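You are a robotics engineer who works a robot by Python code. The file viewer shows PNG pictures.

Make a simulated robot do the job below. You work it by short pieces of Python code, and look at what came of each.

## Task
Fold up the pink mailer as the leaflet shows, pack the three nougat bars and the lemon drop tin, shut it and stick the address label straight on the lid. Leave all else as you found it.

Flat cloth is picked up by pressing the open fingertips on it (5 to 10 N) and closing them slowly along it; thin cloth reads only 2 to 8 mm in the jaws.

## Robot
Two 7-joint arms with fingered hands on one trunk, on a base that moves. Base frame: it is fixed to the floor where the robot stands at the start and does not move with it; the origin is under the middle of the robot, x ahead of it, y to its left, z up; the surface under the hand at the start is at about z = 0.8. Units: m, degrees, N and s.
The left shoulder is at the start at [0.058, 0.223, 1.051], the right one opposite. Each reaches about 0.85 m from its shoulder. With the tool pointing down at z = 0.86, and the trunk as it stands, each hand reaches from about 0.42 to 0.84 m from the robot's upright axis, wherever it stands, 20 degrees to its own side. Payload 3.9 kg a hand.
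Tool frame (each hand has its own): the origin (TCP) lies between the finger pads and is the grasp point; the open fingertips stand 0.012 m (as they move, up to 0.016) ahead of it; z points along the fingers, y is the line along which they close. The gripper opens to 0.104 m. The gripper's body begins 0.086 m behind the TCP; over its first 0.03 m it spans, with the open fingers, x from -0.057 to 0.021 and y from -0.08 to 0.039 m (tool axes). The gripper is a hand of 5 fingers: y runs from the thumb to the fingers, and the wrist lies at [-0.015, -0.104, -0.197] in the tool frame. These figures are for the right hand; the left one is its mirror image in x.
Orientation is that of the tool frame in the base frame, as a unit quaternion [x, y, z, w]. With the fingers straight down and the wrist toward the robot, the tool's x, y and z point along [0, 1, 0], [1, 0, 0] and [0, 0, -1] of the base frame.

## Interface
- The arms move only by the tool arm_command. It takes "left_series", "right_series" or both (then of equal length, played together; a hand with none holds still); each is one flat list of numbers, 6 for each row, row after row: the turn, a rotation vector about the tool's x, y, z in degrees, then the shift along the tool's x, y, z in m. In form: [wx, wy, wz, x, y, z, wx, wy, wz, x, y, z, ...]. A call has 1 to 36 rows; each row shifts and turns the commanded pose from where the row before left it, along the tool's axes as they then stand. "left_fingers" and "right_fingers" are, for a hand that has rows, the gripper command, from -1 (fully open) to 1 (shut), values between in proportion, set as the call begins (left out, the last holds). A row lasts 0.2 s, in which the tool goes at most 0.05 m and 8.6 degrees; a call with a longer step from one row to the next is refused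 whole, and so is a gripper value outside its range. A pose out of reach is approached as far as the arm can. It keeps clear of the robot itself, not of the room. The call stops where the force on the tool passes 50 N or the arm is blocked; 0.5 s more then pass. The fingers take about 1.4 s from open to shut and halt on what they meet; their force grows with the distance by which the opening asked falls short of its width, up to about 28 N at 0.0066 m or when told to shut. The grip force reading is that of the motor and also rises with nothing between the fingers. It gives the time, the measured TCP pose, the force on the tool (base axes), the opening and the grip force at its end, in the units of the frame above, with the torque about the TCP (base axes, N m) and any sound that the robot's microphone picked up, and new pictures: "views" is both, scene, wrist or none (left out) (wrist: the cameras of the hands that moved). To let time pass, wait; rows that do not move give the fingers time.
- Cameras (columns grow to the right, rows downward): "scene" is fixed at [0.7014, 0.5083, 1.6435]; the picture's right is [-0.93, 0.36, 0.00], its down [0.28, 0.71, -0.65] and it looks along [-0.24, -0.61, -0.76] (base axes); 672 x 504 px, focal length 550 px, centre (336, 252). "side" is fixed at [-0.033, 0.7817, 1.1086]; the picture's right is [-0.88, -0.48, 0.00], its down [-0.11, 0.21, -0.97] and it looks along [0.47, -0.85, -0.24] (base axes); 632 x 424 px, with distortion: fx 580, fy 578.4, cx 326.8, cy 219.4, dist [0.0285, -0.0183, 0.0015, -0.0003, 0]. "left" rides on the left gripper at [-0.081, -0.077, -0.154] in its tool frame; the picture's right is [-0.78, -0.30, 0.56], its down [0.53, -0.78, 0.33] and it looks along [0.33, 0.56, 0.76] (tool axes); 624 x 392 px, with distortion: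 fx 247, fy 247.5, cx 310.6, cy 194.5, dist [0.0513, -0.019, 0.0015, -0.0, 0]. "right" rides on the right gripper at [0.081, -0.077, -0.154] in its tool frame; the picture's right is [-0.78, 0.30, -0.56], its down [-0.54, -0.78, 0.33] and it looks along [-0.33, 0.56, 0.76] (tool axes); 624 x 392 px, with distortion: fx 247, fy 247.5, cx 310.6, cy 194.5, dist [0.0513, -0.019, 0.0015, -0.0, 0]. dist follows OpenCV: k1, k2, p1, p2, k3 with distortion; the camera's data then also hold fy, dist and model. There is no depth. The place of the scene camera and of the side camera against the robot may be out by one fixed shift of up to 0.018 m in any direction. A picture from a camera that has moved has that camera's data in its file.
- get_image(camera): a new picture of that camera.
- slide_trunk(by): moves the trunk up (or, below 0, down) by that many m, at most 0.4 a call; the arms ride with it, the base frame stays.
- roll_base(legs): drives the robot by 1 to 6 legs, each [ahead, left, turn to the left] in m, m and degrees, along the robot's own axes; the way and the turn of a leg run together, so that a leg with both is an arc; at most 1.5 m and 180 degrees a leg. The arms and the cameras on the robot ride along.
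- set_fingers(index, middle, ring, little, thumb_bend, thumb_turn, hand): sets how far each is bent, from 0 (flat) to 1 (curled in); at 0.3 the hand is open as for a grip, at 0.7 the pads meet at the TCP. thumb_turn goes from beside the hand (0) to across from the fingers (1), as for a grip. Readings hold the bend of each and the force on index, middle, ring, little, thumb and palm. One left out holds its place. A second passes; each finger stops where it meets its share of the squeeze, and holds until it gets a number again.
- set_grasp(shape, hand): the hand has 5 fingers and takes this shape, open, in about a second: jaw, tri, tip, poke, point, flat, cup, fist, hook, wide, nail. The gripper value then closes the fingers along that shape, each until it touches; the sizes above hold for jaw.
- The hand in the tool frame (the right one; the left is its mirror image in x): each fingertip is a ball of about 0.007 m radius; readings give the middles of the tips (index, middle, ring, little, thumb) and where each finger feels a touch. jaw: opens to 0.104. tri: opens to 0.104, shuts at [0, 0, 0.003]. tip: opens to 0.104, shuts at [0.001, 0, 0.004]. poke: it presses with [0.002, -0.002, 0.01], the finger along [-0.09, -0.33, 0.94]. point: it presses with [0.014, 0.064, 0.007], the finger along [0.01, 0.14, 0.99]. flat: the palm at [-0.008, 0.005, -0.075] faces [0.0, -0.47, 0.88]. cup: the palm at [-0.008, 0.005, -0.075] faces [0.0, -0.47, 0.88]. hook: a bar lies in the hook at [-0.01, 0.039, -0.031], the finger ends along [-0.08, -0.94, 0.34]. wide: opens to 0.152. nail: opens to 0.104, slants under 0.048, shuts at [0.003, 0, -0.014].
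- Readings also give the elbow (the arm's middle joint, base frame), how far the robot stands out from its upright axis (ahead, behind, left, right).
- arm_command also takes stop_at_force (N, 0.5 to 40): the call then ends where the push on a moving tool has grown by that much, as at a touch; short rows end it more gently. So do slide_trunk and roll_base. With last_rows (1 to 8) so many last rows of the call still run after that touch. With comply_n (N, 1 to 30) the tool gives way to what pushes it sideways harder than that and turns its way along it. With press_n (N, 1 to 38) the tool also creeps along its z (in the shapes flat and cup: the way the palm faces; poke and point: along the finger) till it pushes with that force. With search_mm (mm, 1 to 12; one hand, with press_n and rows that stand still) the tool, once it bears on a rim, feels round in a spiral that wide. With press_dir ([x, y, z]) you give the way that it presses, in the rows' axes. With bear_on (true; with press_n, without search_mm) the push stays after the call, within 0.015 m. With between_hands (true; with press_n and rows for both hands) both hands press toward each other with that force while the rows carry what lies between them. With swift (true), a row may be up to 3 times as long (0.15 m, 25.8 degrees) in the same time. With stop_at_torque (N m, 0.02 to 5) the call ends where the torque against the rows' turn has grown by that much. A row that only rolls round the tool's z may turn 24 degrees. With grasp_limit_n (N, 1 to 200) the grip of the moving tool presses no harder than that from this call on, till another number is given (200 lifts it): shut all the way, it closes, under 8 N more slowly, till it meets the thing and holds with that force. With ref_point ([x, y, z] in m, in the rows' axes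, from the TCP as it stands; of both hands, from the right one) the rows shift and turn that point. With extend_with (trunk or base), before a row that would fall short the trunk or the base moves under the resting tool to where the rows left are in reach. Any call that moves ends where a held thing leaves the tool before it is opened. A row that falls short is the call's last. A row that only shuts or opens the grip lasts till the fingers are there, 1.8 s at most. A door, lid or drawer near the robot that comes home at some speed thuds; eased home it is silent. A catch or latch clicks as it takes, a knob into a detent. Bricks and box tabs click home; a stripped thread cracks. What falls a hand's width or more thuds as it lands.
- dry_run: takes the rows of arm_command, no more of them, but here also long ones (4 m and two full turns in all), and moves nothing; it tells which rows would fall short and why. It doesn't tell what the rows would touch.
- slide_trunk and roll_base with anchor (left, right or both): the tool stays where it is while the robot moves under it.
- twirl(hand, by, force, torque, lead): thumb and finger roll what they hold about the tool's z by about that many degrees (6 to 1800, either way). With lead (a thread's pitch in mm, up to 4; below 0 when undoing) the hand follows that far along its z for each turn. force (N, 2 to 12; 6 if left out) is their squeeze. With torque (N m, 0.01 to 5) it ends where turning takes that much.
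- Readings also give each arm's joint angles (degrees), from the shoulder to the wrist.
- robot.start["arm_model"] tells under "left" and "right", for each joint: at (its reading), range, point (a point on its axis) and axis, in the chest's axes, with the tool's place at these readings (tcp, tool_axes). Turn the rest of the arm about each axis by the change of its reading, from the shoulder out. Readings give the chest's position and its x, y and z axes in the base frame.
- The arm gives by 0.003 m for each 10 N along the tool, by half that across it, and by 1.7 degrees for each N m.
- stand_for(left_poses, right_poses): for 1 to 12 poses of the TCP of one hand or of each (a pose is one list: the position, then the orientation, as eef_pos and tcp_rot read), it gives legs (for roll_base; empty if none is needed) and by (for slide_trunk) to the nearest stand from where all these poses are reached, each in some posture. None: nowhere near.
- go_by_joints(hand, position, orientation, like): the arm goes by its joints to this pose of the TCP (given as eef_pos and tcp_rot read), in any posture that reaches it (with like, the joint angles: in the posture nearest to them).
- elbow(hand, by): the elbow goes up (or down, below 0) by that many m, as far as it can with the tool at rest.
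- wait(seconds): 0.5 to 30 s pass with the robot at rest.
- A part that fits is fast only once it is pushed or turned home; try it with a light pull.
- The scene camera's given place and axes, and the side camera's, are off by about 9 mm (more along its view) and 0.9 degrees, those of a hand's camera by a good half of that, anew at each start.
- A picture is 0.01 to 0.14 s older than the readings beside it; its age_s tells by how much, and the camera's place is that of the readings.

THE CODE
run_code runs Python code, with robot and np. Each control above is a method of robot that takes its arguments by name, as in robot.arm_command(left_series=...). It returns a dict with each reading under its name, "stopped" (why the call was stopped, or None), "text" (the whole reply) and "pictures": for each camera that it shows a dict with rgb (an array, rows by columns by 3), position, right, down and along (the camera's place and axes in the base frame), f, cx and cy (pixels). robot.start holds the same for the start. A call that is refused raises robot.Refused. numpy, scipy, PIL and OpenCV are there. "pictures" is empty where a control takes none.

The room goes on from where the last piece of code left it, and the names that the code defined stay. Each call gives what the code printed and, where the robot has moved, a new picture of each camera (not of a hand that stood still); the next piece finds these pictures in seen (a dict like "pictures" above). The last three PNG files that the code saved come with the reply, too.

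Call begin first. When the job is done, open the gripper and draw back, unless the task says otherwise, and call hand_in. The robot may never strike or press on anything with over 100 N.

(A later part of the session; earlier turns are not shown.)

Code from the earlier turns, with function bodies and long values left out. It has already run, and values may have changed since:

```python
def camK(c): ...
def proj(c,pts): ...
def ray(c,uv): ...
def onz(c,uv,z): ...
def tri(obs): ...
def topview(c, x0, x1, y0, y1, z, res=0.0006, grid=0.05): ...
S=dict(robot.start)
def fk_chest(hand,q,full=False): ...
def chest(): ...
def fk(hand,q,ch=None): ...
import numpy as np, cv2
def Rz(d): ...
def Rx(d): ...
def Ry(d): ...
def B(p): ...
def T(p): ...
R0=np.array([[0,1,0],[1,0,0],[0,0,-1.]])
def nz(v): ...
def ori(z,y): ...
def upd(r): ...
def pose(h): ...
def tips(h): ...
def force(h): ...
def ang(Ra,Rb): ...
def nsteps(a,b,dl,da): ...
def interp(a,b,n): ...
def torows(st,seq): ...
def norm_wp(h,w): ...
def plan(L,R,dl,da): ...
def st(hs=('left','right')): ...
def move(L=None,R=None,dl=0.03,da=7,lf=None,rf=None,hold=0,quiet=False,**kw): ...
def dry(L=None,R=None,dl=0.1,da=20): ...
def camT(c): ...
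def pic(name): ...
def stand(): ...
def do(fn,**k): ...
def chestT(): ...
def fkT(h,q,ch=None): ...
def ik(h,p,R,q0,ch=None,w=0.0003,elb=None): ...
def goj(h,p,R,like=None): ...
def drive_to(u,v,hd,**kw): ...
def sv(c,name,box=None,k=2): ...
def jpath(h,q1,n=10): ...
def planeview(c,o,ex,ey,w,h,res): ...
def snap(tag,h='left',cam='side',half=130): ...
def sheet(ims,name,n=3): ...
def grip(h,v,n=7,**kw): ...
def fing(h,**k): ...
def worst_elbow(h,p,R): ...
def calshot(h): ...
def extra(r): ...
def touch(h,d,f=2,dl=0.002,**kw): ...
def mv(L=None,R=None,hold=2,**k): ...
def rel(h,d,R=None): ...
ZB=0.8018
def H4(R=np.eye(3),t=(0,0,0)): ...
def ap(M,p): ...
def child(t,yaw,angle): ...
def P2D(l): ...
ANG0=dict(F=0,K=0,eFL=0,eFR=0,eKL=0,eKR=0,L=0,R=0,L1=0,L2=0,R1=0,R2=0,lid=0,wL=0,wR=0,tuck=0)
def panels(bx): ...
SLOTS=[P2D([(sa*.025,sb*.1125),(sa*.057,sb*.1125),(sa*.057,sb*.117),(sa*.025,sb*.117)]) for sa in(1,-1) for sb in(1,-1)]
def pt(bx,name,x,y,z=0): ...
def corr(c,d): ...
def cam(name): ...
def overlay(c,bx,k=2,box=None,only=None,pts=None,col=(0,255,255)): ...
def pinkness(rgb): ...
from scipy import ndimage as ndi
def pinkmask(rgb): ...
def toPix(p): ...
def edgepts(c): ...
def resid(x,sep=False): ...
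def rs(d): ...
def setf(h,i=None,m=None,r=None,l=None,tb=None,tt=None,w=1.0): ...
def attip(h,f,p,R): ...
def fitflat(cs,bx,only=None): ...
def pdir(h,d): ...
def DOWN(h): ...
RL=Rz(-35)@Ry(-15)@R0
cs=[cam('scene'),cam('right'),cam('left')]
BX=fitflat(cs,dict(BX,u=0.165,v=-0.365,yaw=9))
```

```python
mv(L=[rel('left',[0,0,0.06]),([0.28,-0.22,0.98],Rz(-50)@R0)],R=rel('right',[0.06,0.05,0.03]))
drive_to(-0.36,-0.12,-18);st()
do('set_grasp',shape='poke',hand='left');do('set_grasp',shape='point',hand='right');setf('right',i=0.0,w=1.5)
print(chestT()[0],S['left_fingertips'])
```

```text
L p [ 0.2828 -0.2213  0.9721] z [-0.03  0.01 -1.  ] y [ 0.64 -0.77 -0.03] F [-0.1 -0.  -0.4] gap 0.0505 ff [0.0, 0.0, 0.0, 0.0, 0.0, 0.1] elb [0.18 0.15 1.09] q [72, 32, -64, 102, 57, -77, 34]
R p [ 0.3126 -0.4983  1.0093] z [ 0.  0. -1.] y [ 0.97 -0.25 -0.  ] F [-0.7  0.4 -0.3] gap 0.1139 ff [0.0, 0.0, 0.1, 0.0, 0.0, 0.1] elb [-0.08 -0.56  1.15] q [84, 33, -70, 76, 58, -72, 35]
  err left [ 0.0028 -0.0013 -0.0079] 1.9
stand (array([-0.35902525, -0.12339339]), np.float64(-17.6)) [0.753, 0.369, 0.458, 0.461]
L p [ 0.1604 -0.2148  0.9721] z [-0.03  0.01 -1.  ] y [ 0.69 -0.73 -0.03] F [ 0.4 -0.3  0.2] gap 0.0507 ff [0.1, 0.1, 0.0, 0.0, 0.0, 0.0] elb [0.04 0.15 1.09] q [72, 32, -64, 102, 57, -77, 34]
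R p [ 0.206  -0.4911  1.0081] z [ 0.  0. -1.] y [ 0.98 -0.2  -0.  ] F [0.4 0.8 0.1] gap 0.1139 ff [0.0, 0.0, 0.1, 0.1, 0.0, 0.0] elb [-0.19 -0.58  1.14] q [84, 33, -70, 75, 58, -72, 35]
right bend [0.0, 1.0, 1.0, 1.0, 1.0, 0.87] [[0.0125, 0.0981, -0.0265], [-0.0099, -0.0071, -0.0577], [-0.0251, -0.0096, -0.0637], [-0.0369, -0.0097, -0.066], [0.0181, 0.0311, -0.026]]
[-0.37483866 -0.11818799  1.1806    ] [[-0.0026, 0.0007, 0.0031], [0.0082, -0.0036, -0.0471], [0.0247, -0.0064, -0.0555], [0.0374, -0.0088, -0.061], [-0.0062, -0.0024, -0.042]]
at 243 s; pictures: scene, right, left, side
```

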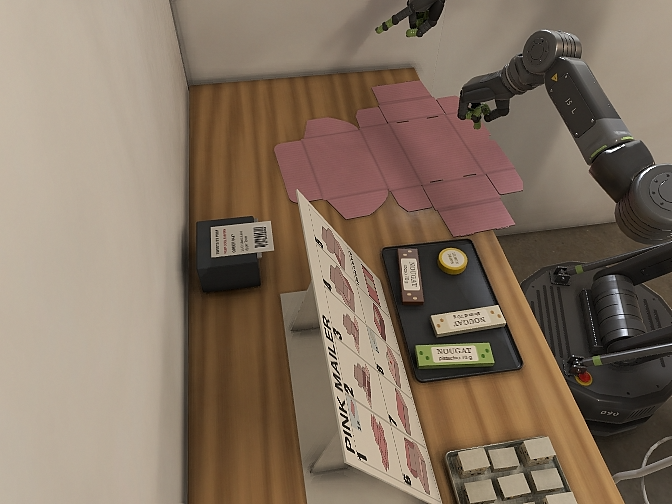

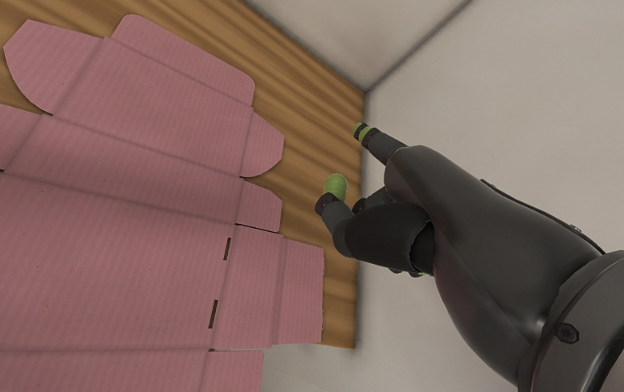

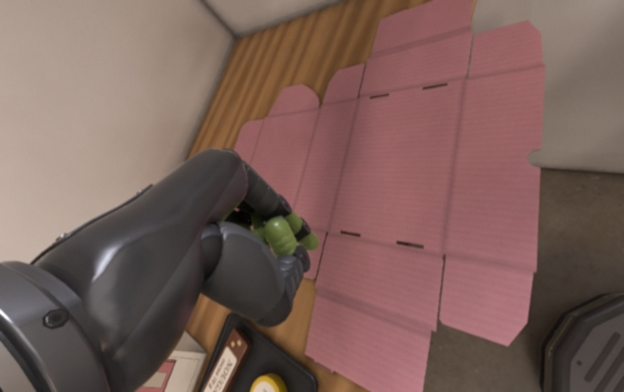

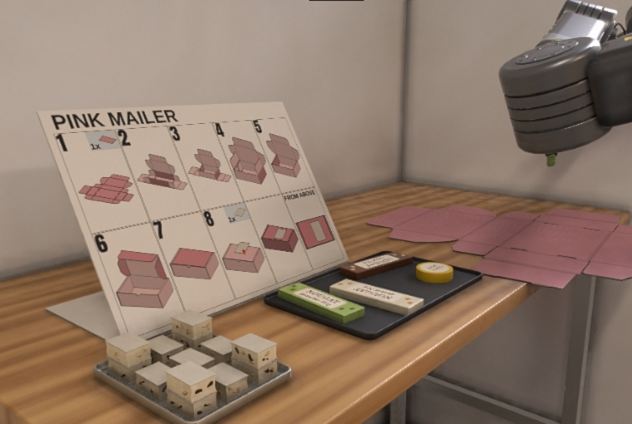

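```python
def bp(a,b,z=0): return pt(BX,'base',a,b,z)
def hold_at(h,p,R,f=8,fi=0,up=0.06):
    k='L' if h=='left' else 'R'
    mv(**{k:[attip(h,fi,[p[0],p[1],0.81+up],R),attip(h,fi,[p[0],p[1],0.82],R)]},quiet=True)
    touch(h,[0,0,-0.02],2,0.0015)
    mv(**{k:rel(h,[0,0,0])},hold=4,press_n=f,press_dir=DOWN(h),bear_on=True)
hold_at('left',bp(0.025,0.02),Rz(-72)@R0,up=0.1)
def RF(th): return Rz(-10)@Ry(-35+max(0,th-90)*0.6)@R0
def fpose(th,rho=0.062): return attip('right',0,pt(dict(BX,F=th),'F',rho,0.035,-0.0085),RF(th))
p0,Q=fpose(-12);print(p0,worst_elbow('right',p0,Q),worst_elbow('right',p0+[-0.05,0,0],Q))
dry(R=[(p0+[-0.045,0,0.2],Q),(p0+[-0.045,0,0],Q),(p0,Q),fpose(45),fpose(90),fpose(135)])
```

```text
>> stopped in row 10 (left hand): the force on the tool changed by as much as was asked; the commanded pose now lies on the row's line, as far along as the tool got
STOPPED stopped in row 10 (left hand): the force on the tool changed by as much as was asked; the commanded pose now lies on the row's line, as far along as the tool got
L p [ 0.2077 -0.3389  0.8139] z [ 0. -0. -1.] y [ 0.3  -0.95  0.  ] F [-0.  -0.3  9.2] gap 0.0 ff [8.7, 0.0, 0.1, 0.1, 0.0, 0.0] elb [0.02 0.01 1.04] q [65, 7, -68, 52, 69, -51, -18]
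[-0.01623635 -0.41042845  0.70261984] (np.float64(-0.601), np.float64(0.423)) (np.float64(-0.609), np.float64(0.403))
every row is in reach
right fingertips at the last pose, as now bent (base frame): [[0.072, -0.42, 0.852], [-0.038, -0.403, 0.868], [-0.046, -0.415, 0.872], [-0.051, -0.427, 0.875], [0.012, -0.391, 0.841]]
at 250 s; pictures: scene, left, side
```

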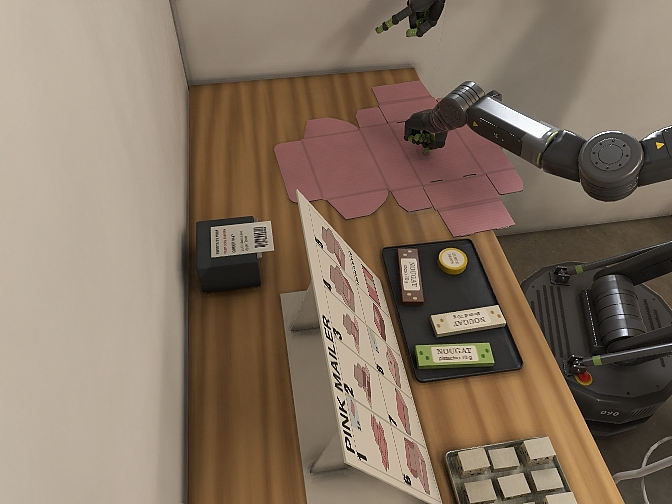

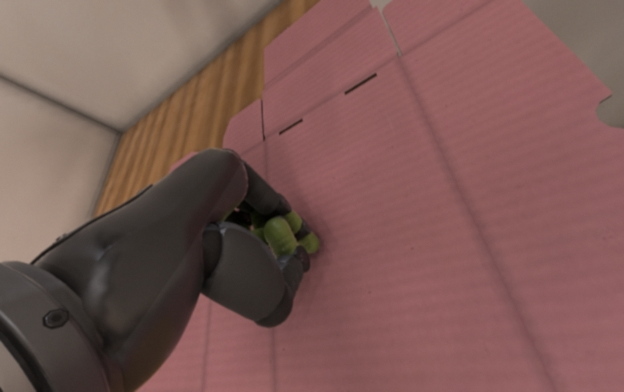

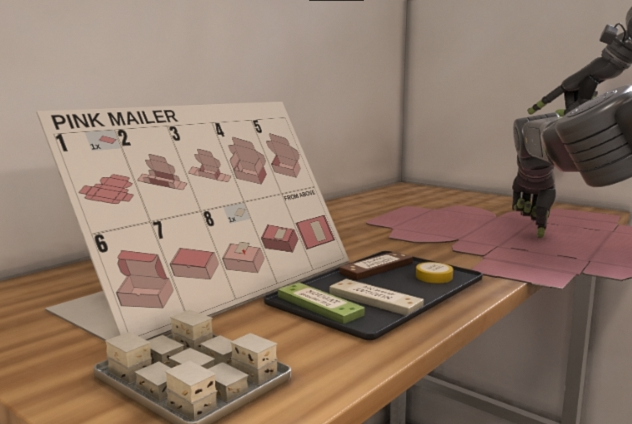

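```python
mv(R=[([0.08,-0.47,0.95],Rz(-10)@Ry(-15)@R0)]);print(S['stands out'])
mv(R=[(p0+[-0.05,0,0.16],Q)])
mv(R=[(p0+[-0.05,0,0],Q),(p0,Q)])
for th in(5,15,30,45,60,75,90):
    mv(R=[fpose(th-7),fpose(th)],dl=0.006,quiet=True);print(th,force('right').round(1),S['right_finger forces'],S.get('right_touch',[None])[0],force('left').round(1))
overlay(cam('left'),dict(BX,F=90),k=2).save('a.png')
```

```text
R p [ 0.0821 -0.4706  0.9488] z [ 0.26 -0.04 -0.97] y [ 0.95 -0.16  0.26] F [ 0.1  0.2 -0.1] gap 0.0527 ff [0.0, 0.0, 0.0, 0.0, 0.1, 0.0] elb [-0.31 -0.65  1.1 ] q [66, 56, -71, 118, 32, -63, 61]
  err right [ 0.0021 -0.0006 -0.0012] 0.5
[0.668, 0.37, 0.322, 0.556]
R p [-0.0686 -0.4087  0.8615] z [ 0.56 -0.1  -0.82] y [ 0.81 -0.14  0.57] F [-0.5 -0.3 -0.4] gap 0.0527 ff [0.0, 0.0, 0.1, 0.0, 0.1, 0.0] elb [-0.42 -0.64  1.04] q [29, 64, -81, 139, -39, -69, 94]
  err right [-0.0023  0.0017 -0.0011] 0.3
R p [-0.0123 -0.4102  0.7039] z [ 0.56 -0.1  -0.82] y [ 0.81 -0.14  0.57] F [ 0.3  0.1 -0.1] gap 0.0527 ff [0.0, 0.1, 0.0, 0.0, 0.0, 0.1] elb [-0.38 -0.59  0.96] q [26, 47, -85, 103, -54, -58, 112]
  err right [0.004  0.0002 0.0013] 0.2
5 [ 1.5  0.9 -3. ] [2.4, 0.0, 0.1, 0.1, 0.0, 0.0] [0.0089, 0.1038, -0.036] [ 1.2 -0.8  8.8]
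15 [ 0.2  1.8 -2.9] [2.2, 0.0, 0.1, 0.0, 0.0, 0.0] [0.0063, 0.0842, -0.0393] [ 0.5 -0.1  7.9]
30 [-0.6  1.1 -3.7] [3.5, 0.0, 0.1, 0.0, 0.0, 0.0] [0.0152, 0.0899, -0.0404] [ 1.9 -0.6  9.9]
45 [-2.2 -1.9 -2.2] [3.1, 0.0, 0.1, 0.0, 0.0, 0.0] [0.0148, 0.0963, -0.0225] [ 1.7 -0.4  7.1]
60 [-2.5  0.8 -4.6] [4.0, 0.1, 0.0, 0.0, 0.1, 0.0] [0.0094, 0.0922, -0.0225] [ 2.8 -0.8 10.4]
75 [-4.6 -3.4 -4.5] [6.2, 0.0, 0.0, 0.1, 0.1, 0.0] [0.0227, 0.1044, -0.025] [ 4.7 -0.1 12.9]
90 [-1.8  2.  -5.4] [4.8, 0.1, 0.1, 0.1, 0.0, 0.0] [0.0078, 0.0967, -0.0267] [ 3.4 -0.9 10.3]
at 272 s; pictures: scene, right, left, side, a.png
```

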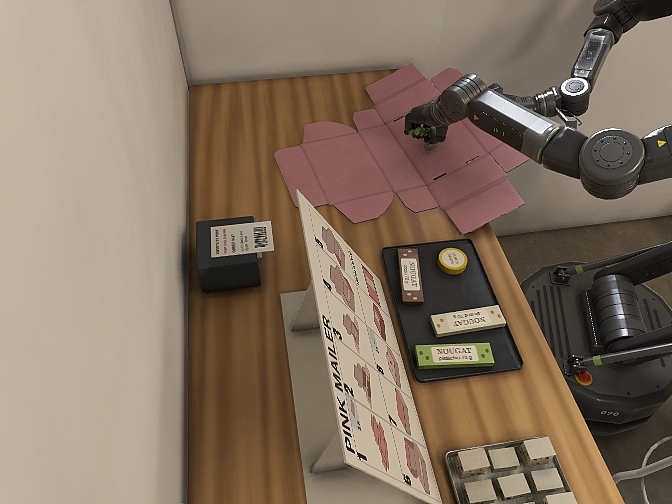

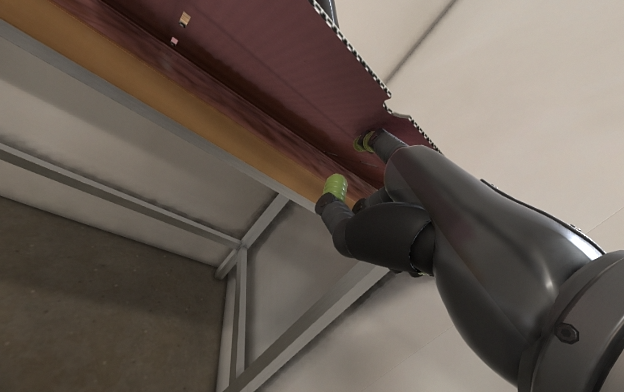

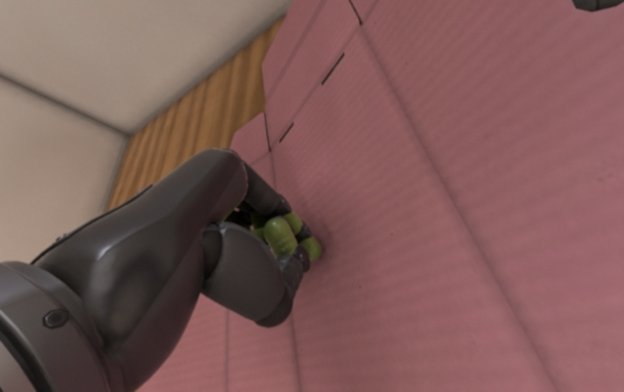

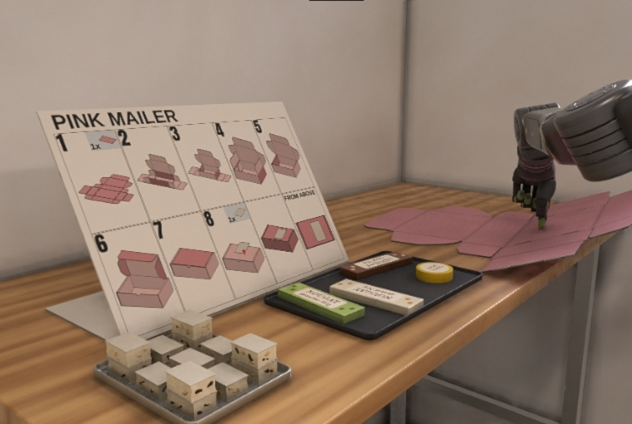

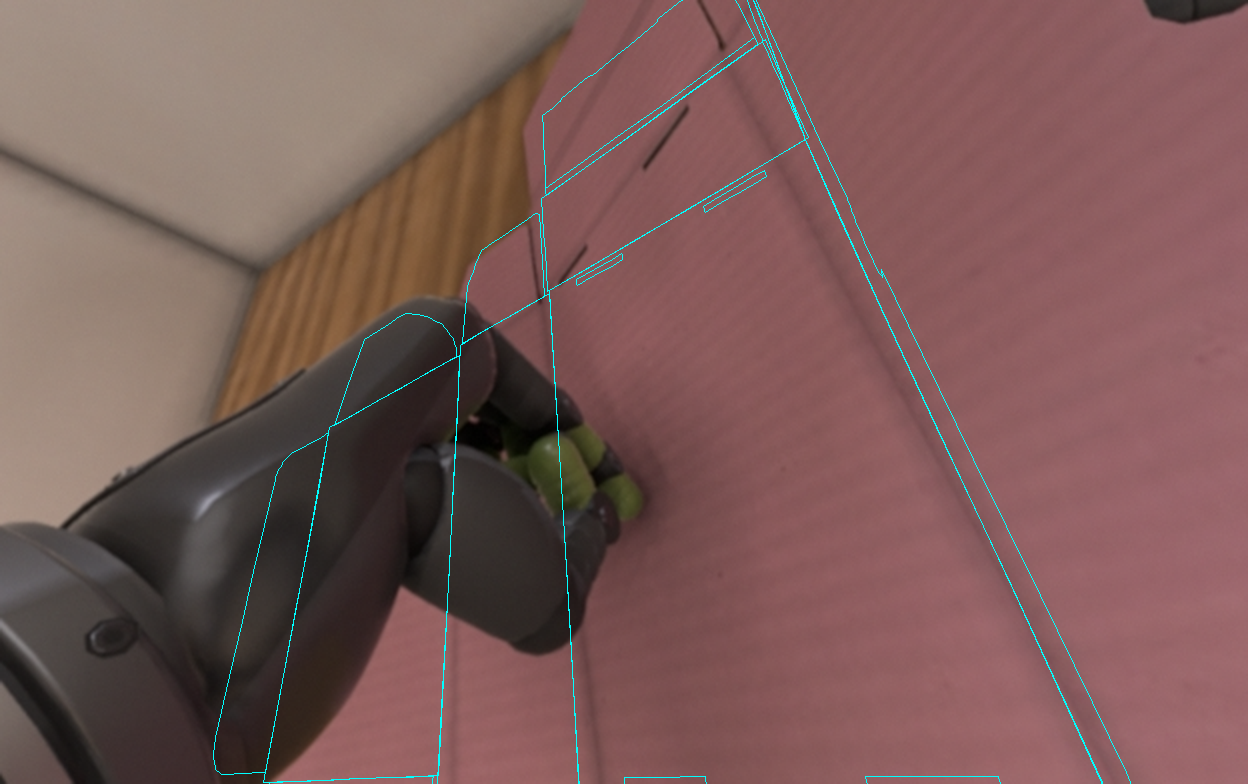

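```python
mv(R=[rel('right',[-0.03,0,-0.03]),fpose(15),fpose(-12)],dl=0.008)
st(['left'])
cs=[cam('scene'),cam('right'),cam('left'),cam('side')]
overlay(cs[2],BX,k=2).save('a.png')
overlay(cs[3],BX,k=3,box=(340,150,632,330)).save('b.png')
```

```text
R p [-0.0139 -0.403   0.7122] z [ 0.57 -0.1  -0.82] y [ 0.8  -0.14  0.58] F [-0.4  0.1  0.5] gap 0.0506 ff [0.0, 0.0, 0.0, 0.0, 0.1, 0.1] elb [-0.38 -0.59  0.96] q [25, 47, -84, 105, -53, -58, 110]
  err right [-0.0011 -0.0004  0.0024] 0.3
L p [ 0.2078 -0.3383  0.8139] z [ 0. -0. -1.] y [ 0.31 -0.95  0.  ] F [-0.5  0.8  7. ] gap 0.0 ff [6.7, 0.0, 0.1, 0.0, 0.0, 0.1] elb [0.01 0.01 1.04] q [65, 7, -67, 52, 68, -51, -18]
at 276 s; pictures: scene, right, left, side, a.png, b.png
```

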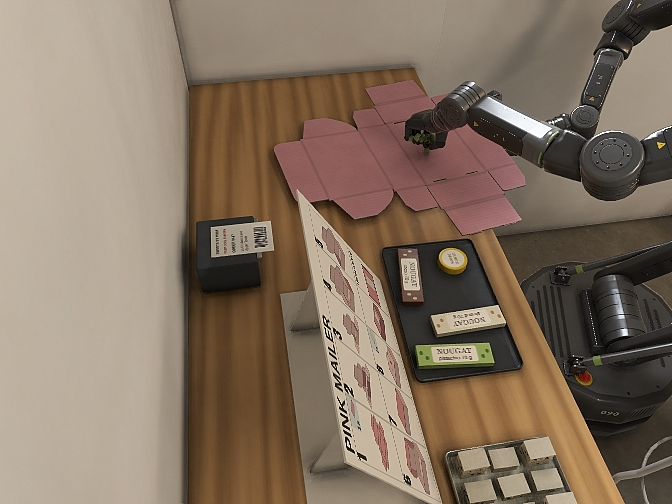

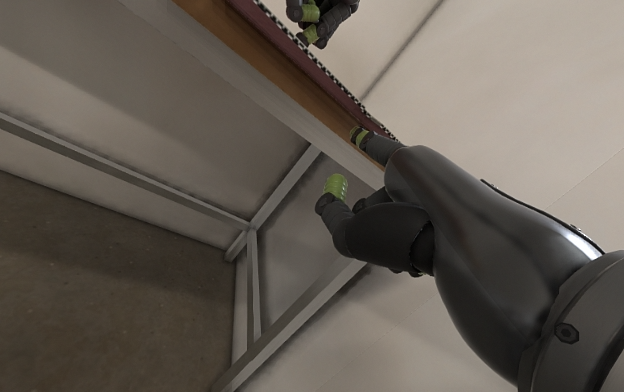

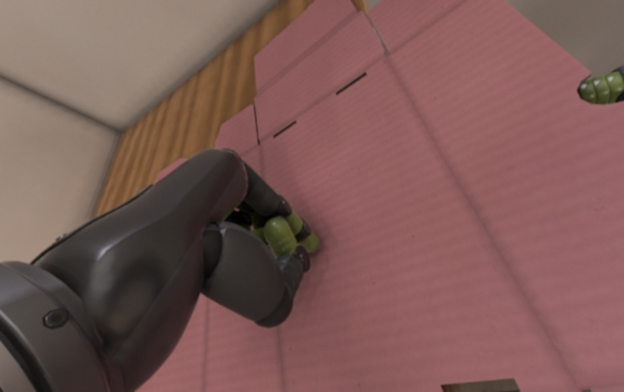

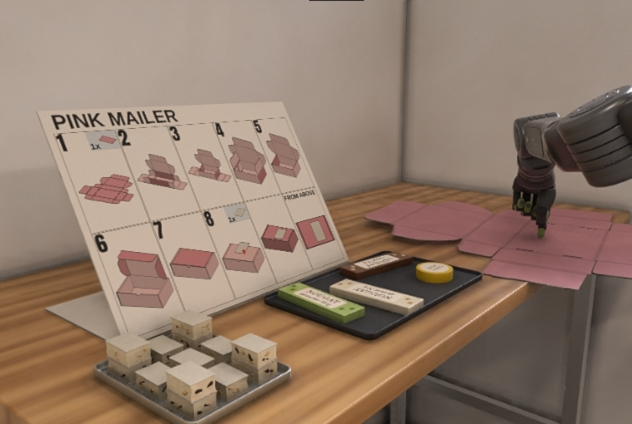

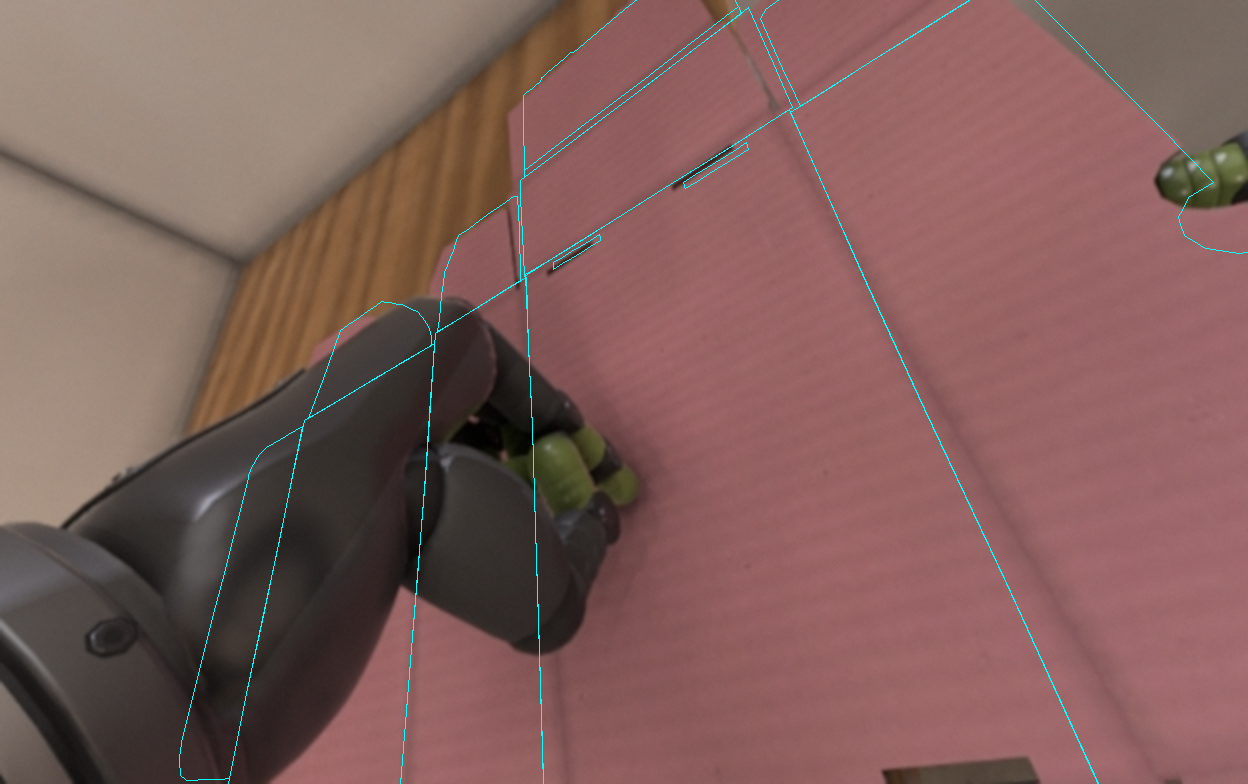

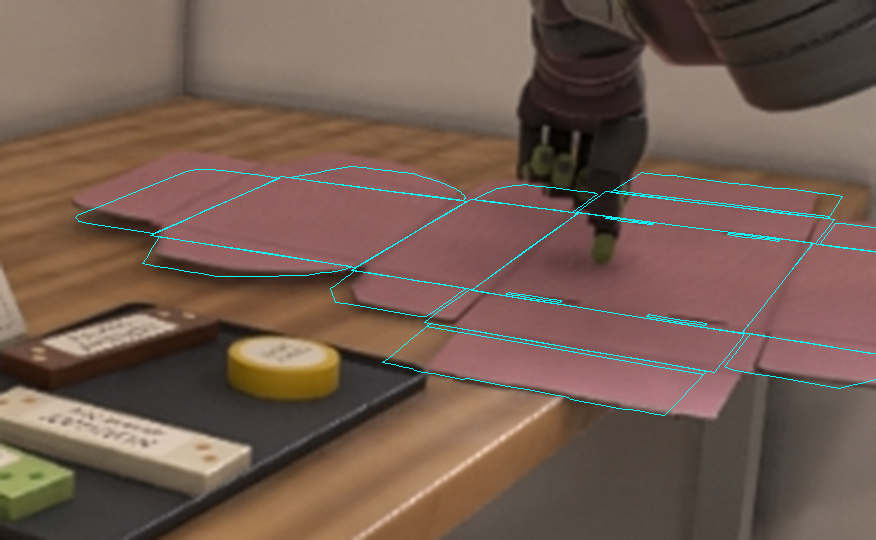

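```python
mv(L=rel('left',[0,0,0.04]))
mv(R=rel('right',[-0.035,0.01,0]))
drive_to(-0.31,-0.065,-31,anchor='both');st()
lib4=r'''
from scipy.spatial import cKDTree
def robotmask(c,grow=4):
    f=c['rgb'].astype(float)+1
    grey=(f[...,0]<f[...,1]*1.22)&(f.max(2)<110);green=(f[...,1]>f[...,0]*1.0)&(f[...,1]>f[...,2]*1.3)
    return ndi.binary_dilation(ndi.binary_opening(grey|green,iterations=2),iterations=grow)
def pinkmask2(rgb):
    f=cv2.GaussianBlur(rgb.astype(np.float32),(0,0),0.6)+1;R_,G_,B_=f[...,0],f[...,1],f[...,2]
    return (R_/G_>1.3)&(B_/G_>0.86)&(R_>45)
def edgepts2(c):
    m=ndi.binary_opening(pinkmask2(c['rgb']),iterations=1)
    lab,n=ndi.label(m);sz=ndi.sum(m,lab,range(1,n+1));m=np.isin(lab,1+np.nonzero(sz>120)[0])
    hand=robotmask(c)
    ex=m[:,1:]!=m[:,:-1];ey=m[1:]!=m[:-1]
    y,x=np.nonzero(ex);a=np.c_[x+.5,y];y,x=np.nonzero(ey);b=np.c_[x,y+.5];q=np.r_[a,b]
    ok=~hand[q[:,1].astype(int),q[:,0].astype(int)]&(q[:,0]>3)&(q[:,1]>3)&(q[:,0]<m.shape[1]-4)&(q[:,1]<m.shape[0]-4)
    return q[ok][::2]
_SAMP={}
def modelpts(bx,only=None):
    ps=panels(bx);o=[];t=[]
    for n,(M,P) in ps.items():
        if only is not None and n not in only: continue
        if n not in _SAMP:
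            L=[];D=[]
            for Q in [P]+(SLOTS if n=='base' else []):
                for i in range(len(Q)):
                    a,b=Q[i],Q[(i+1)%len(Q)];k=max(1,int(np.linalg.norm(b-a)/0.003))
                    L.append(a+(b-a)*((np.arange(k)+.5)/k)[:,None]);D.append(np.tile(nz(b-a),(k,1)))
            _SAMP[n]=(np.concatenate(L),np.concatenate(D))
        L,D=_SAMP[n];o.append(ap(M,L));t.append(D@M[:3,:3].T)
    return np.concatenate(o),np.concatenate(t)
def fitbox(cs,bx,keys,scales=(8,4,2,1.2),only=None,quiet=False):
    Es=[edgepts2(c) for c in cs];b=dict(ANG0);b.update(bx)
    sc=np.array([0.001 if k in('u','v','z') else 0.6 for k in keys]);x0=np.array([b[k] for k in keys],float)
    x=np.zeros(len(keys))
    def mk(x): d=dict(b);d.update({k:float(v) for k,v in zip(keys,x0+x*sc)});return d
    for fs in scales:
      for it in range(3):
        Pm,Tm=modelpts(mk(x),only);A=[]
        for c,e in zip(cs,Es):
            uv=proj(c,Pm);uv2=proj(c,Pm+Tm*0.001);d,i=cKDTree(uv).query(e) if len(e) else (np.zeros(0),np.zeros(0,int))
            ok=d<fs*3+3;i=i[ok];t=uv2[i]-uv[i];t/=np.linalg.norm(t,axis=1,keepdims=True)+1e-9;A.append((c,e[ok],i,np.c_[-t[:,1],t[:,0]]))
        def f(x):
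            Pm,_=modelpts(mk(x),only)
            return np.concatenate([((proj(c,Pm[i])-e)*n).sum(1) for c,e,i,n in A]+[x*0.05])
        r=f(x);J=np.stack([(f(x+np.eye(len(x))[j]*0.2)-r)/0.2 for j in range(len(x))],1)
        w=1/(1+(r/fs)**2);w[-len(x):]=1
        x=x-np.linalg.solve((J*w[:,None]).T@J+np.eye(len(x))*0.02,(J*w[:,None]).T@r)
    o=mk(x)
    if not quiet: print('fit',{k:round(o[k],4 if k in('u','v','z') else 1) for k in keys},'inl',[int(len(a[1])) for a in A],'/',[len(e) for e in Es],'med',round(float(np.median(np.abs(r))),2))
    return o
def cams(*n): return [cam(k) for k in (n or ('scene','right','left','side'))]
def show(cs,bx,name='a.png',k=1.15,only=None,pts=None):
    ims=[]
    for c in cs:
        if c['name'] in('scene','side'):
            q=proj(c,[bx['u']+0.05,bx['v'],0.86])[0];x0=int(np.clip(q[0]-156,0,c['rgb'].shape[1]-312));y0=int(np.clip(q[1]-98,0,c['rgb'].shape[0]-196))
            ims.append(overlay(c,bx if only!=[] else None,k=2*k,box=(x0,y0,x0+312,y0+196),only=only,pts=pts))
        else: ims.append(overlay(c,bx if only!=[] else None,k=k,only=only,pts=pts))
    sheet(ims,name,2 if len(ims)>1 else 1)
'''
open('lib4.py','w').write(lib4);exec(lib4)
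cs=cams();BX=fitbox(cs,dict(BX,yaw=9,K=2,F=2),['u','v','yaw','F','K','lid']);show(cs,BX)
```

```text
L p [ 0.2086 -0.3387  0.8473] z [ 0. -0. -1.] y [ 0.31 -0.95  0.  ] F [ 0.1 -0.1  0.2] gap 0.0 ff [0.1, 0.0, 0.0, 0.0, 0.1, 0.0] elb [0.03 0.02 1.05] q [67, 8, -66, 56, 68, -55, -15]
  err left [ 0.0008 -0.0004 -0.0066] 0.1
R p [-0.0491 -0.3928  0.7112] z [ 0.57 -0.1  -0.82] y [ 0.8  -0.14  0.58] F [ 0.4 -0.1  0.8] gap 0.0522 ff [0.0, 0.0, 0.0, 0.0, 0.0, 0.0] elb [-0.4  -0.59  0.96] q [21, 48, -85, 108, -57, -62, 111]
stand (array([-0.31166515, -0.06559485]), np.float64(-30.799999999999997)) [0.641, 0.369, 0.401, 0.534]
L p [ 0.2072 -0.3385  0.8482] z [ 0.  0. -1.] y [ 0.31 -0.95  0.  ] F [ 0.4 -0.2  0.3] gap 0.0 ff [0.0, 0.0, 0.1, 0.0, 0.0, 0.0] elb [0.11 0.06 1.03] q [63, 21, -66, 75, 56, -57, 8]
R p [-0.049  -0.393   0.7113] z [ 0.57 -0.1  -0.82] y [ 0.8  -0.15  0.57] F [ 0.1 -0.9 -0.3] gap 0.0522 ff [0.0, 0.1, 0.0, 0.0, 0.0, 0.1] elb [-0.45 -0.52  0.98] q [27, 51, -87, 105, -62, -47, 116]
fit {'u': 0.1785, 'v': -0.3633, 'yaw': 9.4, 'F': 0.9, 'K': 1.2, 'lid': -1.3} inl [470, 192, 418, 295] / [729, 266, 742, 931] med 0.86
at 280 s; pictures: scene, right, left, side, a.png
```

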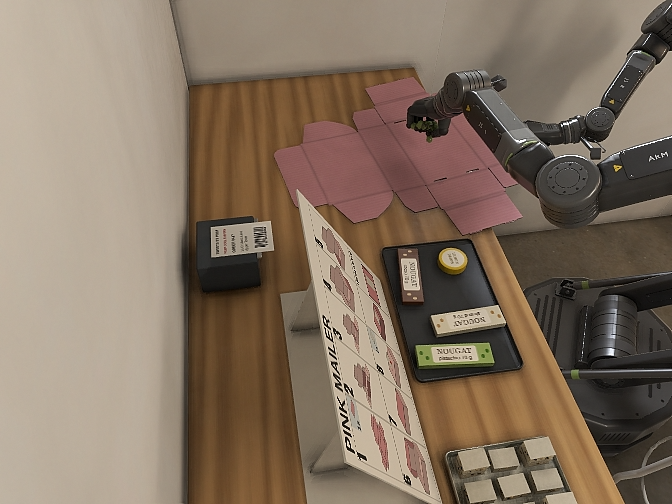

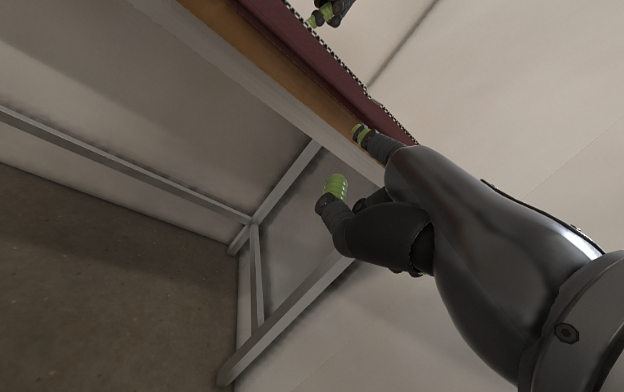

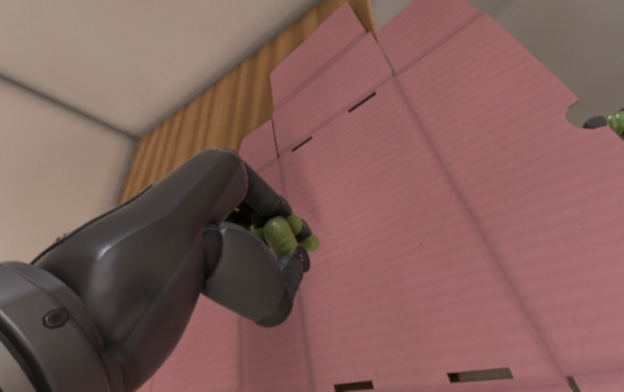

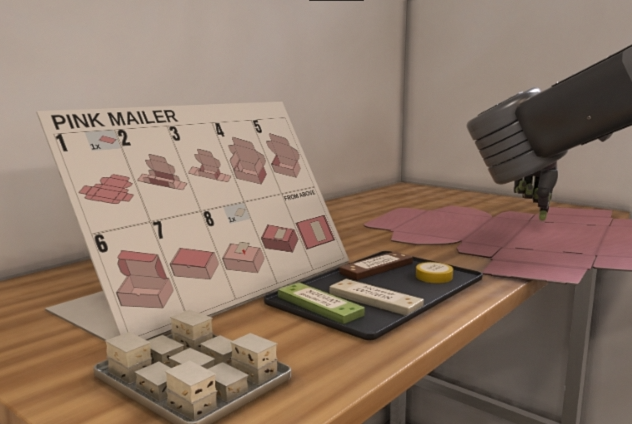

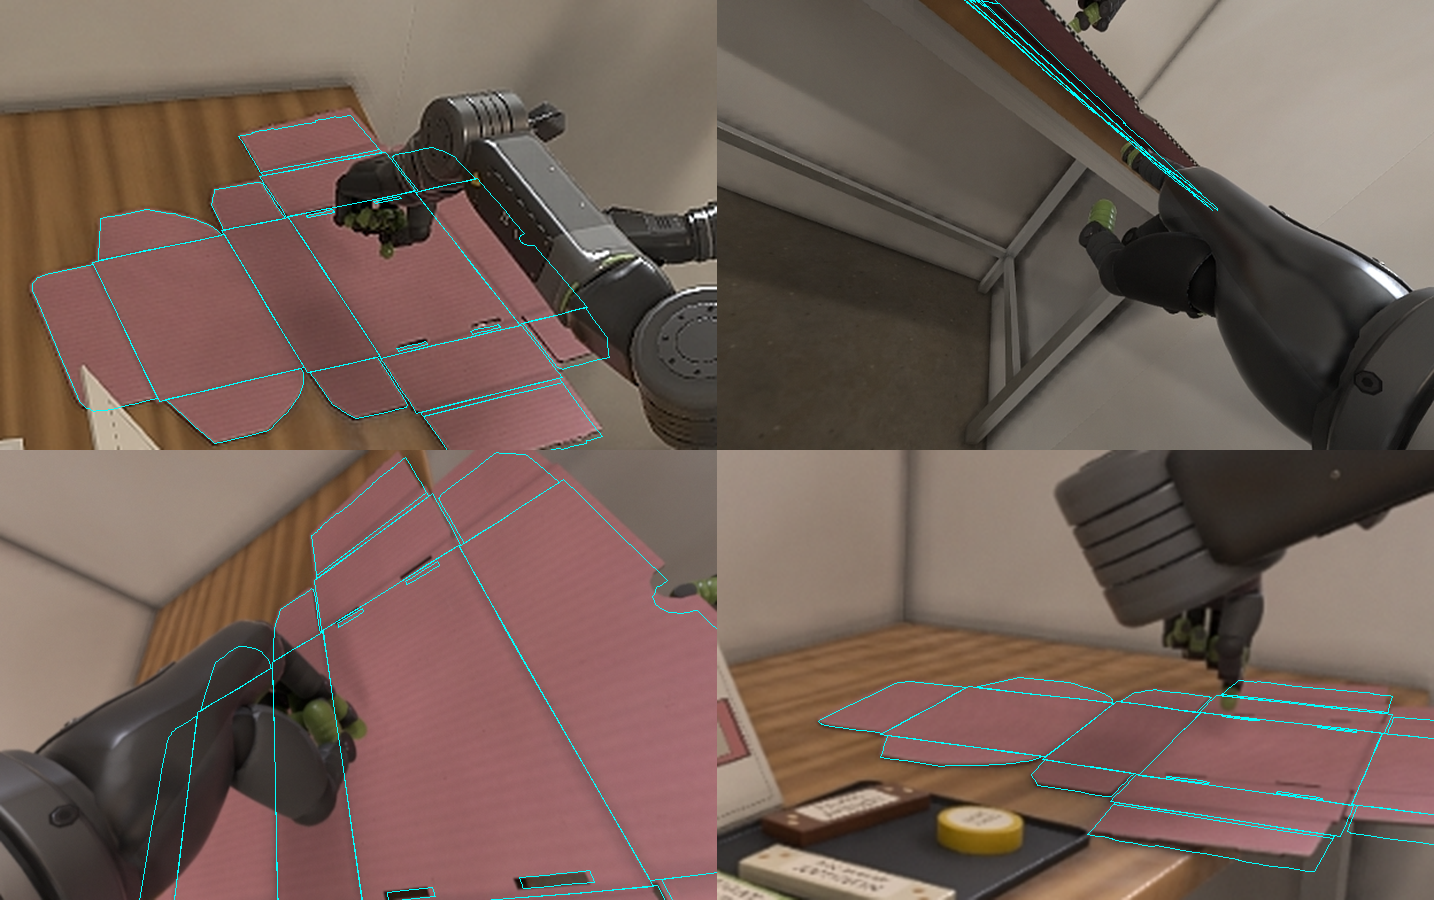

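```python
b=fitbox(cs,dict(BX,pitch=3,z=0.806,K=4,F=2),['u','v','yaw','pitch','z','F','K','lid'])
BX=dict(b,pitch=0,z=ZB)
hold_at('left',bp(-0.025,0.0),Rz(-72)@R0,f=16,up=0.04)
print(tips('left')[0])
cs=cams();BX=fitbox(cs,BX,['u','v','yaw','F','K','lid']);show(cs,BX)
```

```text
fit {'u': 0.1801, 'v': -0.3638, 'yaw': 9.6, 'pitch': 2.1, 'z': 0.8064, 'F': 4.3, 'K': 1.8, 'lid': 0.3} inl [457, 266, 535, 295] / [729, 266, 742, 931] med 0.53
  >> stopped in row 10 (left hand): the force on the tool changed by as much as was asked; the commanded pose now lies on the row's line, as far along as the tool got
STOPPED stopped in row 10 (left hand): the force on the tool changed by as much as was asked; the commanded pose now lies on the row's line, as far along as the tool got
L p [ 0.1607 -0.3695  0.8128] z [ 0.01 -0.01 -1.  ] y [ 0.31 -0.95  0.01] F [ 0.9  0.4 15.1] gap 0.0 ff [14.6, 0.0, 0.0, 0.0, 0.1, 0.0] elb [0.09 0.04 1.01] q [59, 16, -68, 75, 48, -55, 14]
  err left [ 0.0016 -0.002  -0.001 ] 0.8
[ 0.15733483 -0.36840684  0.81116132]
fit {'u': 0.1803, 'v': -0.3635, 'yaw': 9.4, 'F': 1.8, 'K': 5.6, 'lid': -6.3} inl [486, 254, 433, 293] / [686, 254, 738, 901] med 0.42
at 286 s; pictures: scene, left, side, a.png
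```

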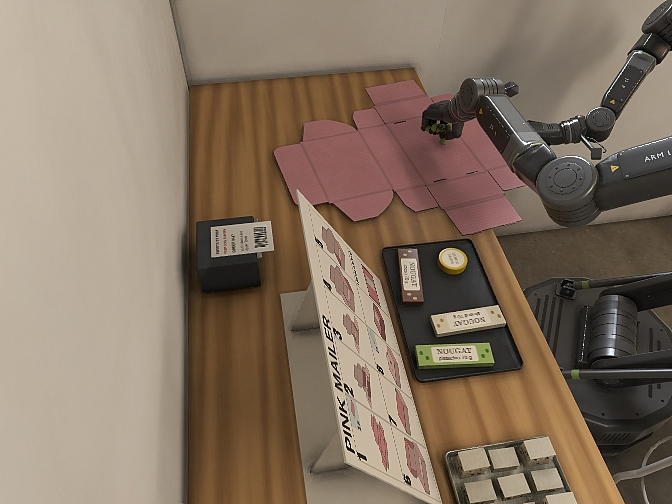

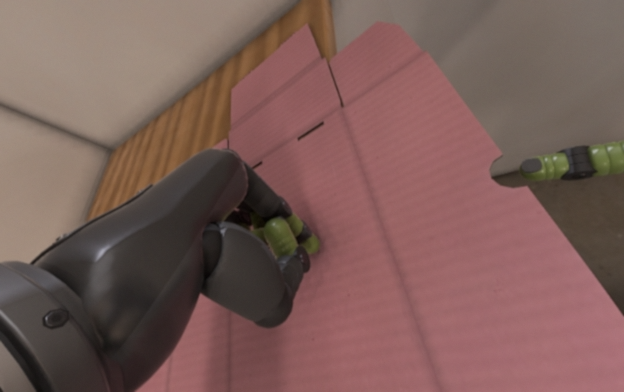

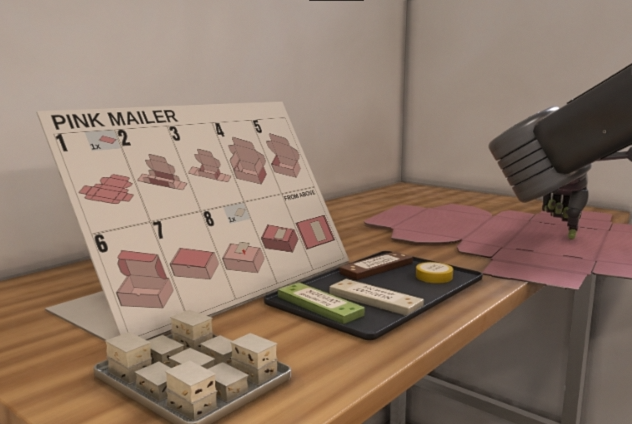

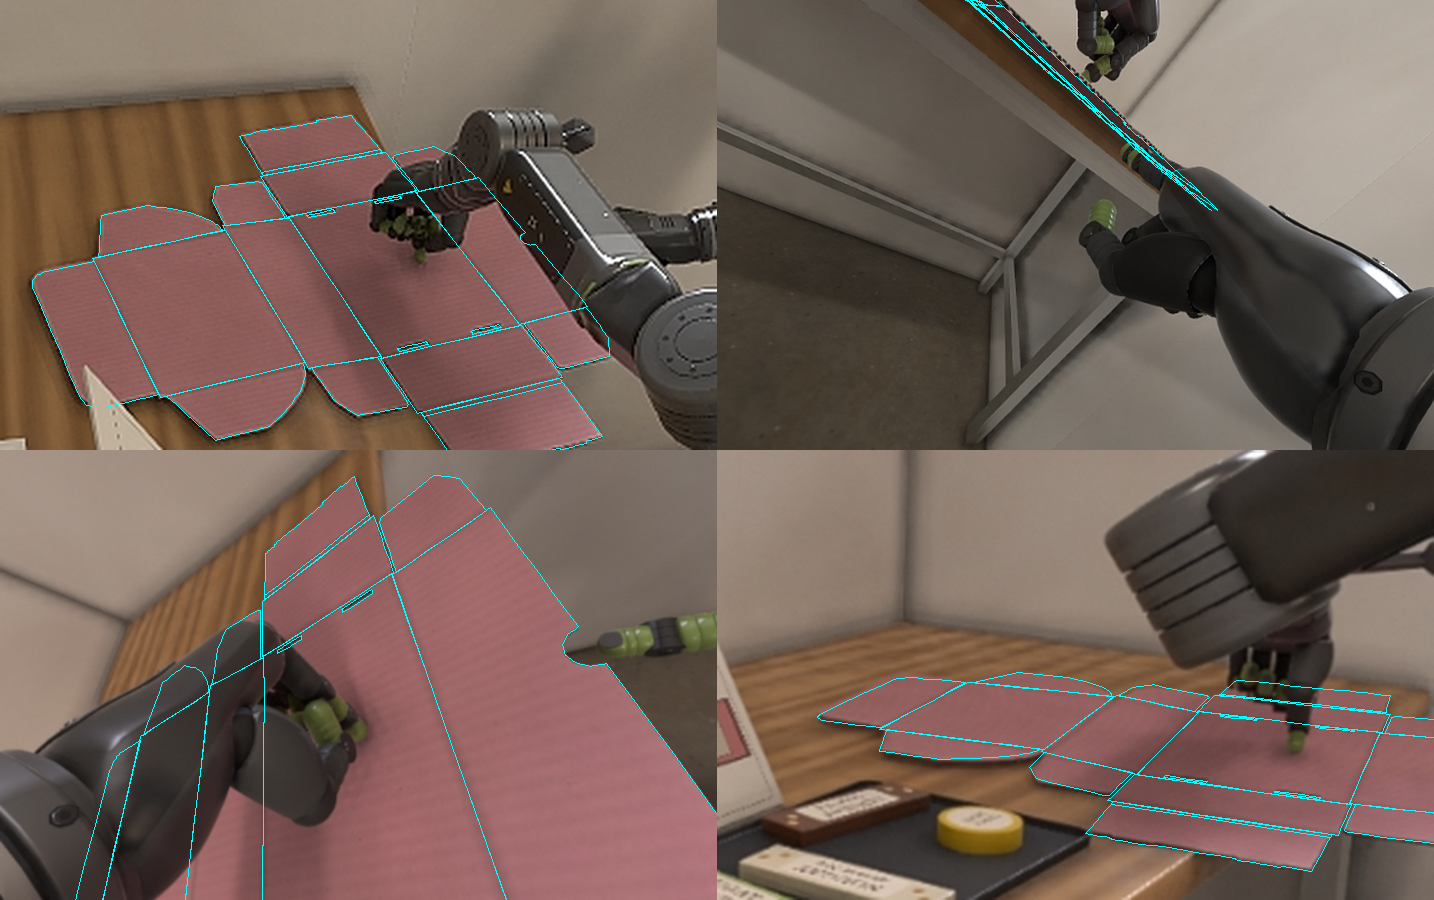

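```python
def RF(th): return Rz(-5)@Ry(-35+max(0,th-90)*0.6)@R0
def fpose(th,rho=0.066,off=0.0085): return attip('right',0,pt(dict(BX,F=th),'F',rho,0.025,-off),RF(th))
mv(R=fpose(-12))
for th in(5,15,30,45,60,75,90):
    mv(R=[fpose(th-7),fpose(th)],dl=0.006,quiet=True);print(th,force('right').round(1),S['right_finger forces'][0],force('left').round(1),pose('left')[0].round(4))
    b=fitbox(cams('left','right'),dict(BX,F=th),['F','pitch','u','v','yaw','z'],scales=(15,8,3))
cs=cams();show(cs,b)
```

```text
R p [-0.0188 -0.4176  0.7022] z [ 0.57 -0.05 -0.82] y [ 0.82 -0.07  0.57] F [-0.1  0.4  0.4] gap 0.0522 ff [0.0, 0.0, 0.0, 0.1, 0.0, 0.0] elb [-0.43 -0.53  0.99] q [31, 50, -86, 97, -66, -36, 123]
5 [-0.8 -1.  -3. ] 2.2 [-0.2  4.7 17.6] [ 0.1596 -0.3682  0.8131]
fit {'F': 5.0, 'pitch': 1.1, 'u': 0.1824, 'v': -0.3635, 'yaw': 9.3, 'z': 0.8034} inl [495, 244] / [639, 262] med 0.44
15 [-1.4 -1.1 -0.4] 1.7 [-1.1  2.8 15.2] [ 0.1596 -0.3684  0.8135]
fit {'F': 10.5, 'pitch': -0.8, 'u': 0.1829, 'v': -0.3628, 'yaw': 9.1, 'z': 0.8037} inl [497, 272] / [753, 291] med 0.75
30 [-2.7  1.5 -2.7] 4.1 [-0.3  1.7 17.1] [ 0.1609 -0.3697  0.8137]
fit {'F': 29.7, 'pitch': 0.6, 'u': 0.1835, 'v': -0.3666, 'yaw': 9.9, 'z': 0.8015} inl [582, 345] / [775, 345] med 0.47
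45 [-2.8 -2.9 -3.5] 4.8 [ 0.8  3.3 16.4] [ 0.1611 -0.37    0.8137]
fit {'F': 49.6, 'pitch': 0.7, 'u': 0.1827, 'v': -0.366, 'yaw': 10.1, 'z': 0.801} inl [626, 321] / [797, 341] med 0.47
60 [-3.7 -2.7 -1.7] 4.2 [ 1.9  0.7 16.4] [ 0.1596 -0.3695  0.8131]
fit {'F': 56.4, 'pitch': -0.1, 'u': 0.1845, 'v': -0.3678, 'yaw': 10.1, 'z': 0.8028} inl [587, 340] / [749, 375] med 0.45
75 [-1.6  0.   0.8] 0.0 [ 1.8  0.2 16.7] [ 0.1595 -0.3692  0.8131]
fit {'F': 73.7, 'pitch': -0.0, 'u': 0.1635, 'v': -0.36, 'yaw': 11.4, 'z': 0.8096} inl [429, 583] / [865, 634] med 1.57
90 [-0.3  0.5 -0.2] 0.1 [ 0.6  0.4 17.3] [ 0.1613 -0.3698  0.8143]
fit {'F': 122.4, 'pitch': 0.2, 'u': 0.1693, 'v': -0.3649, 'yaw': 7.6, 'z': 0.8045} inl [397, 595] / [612, 667] med 2.24
at 303 s; pictures: scene, right, side, a.png
```

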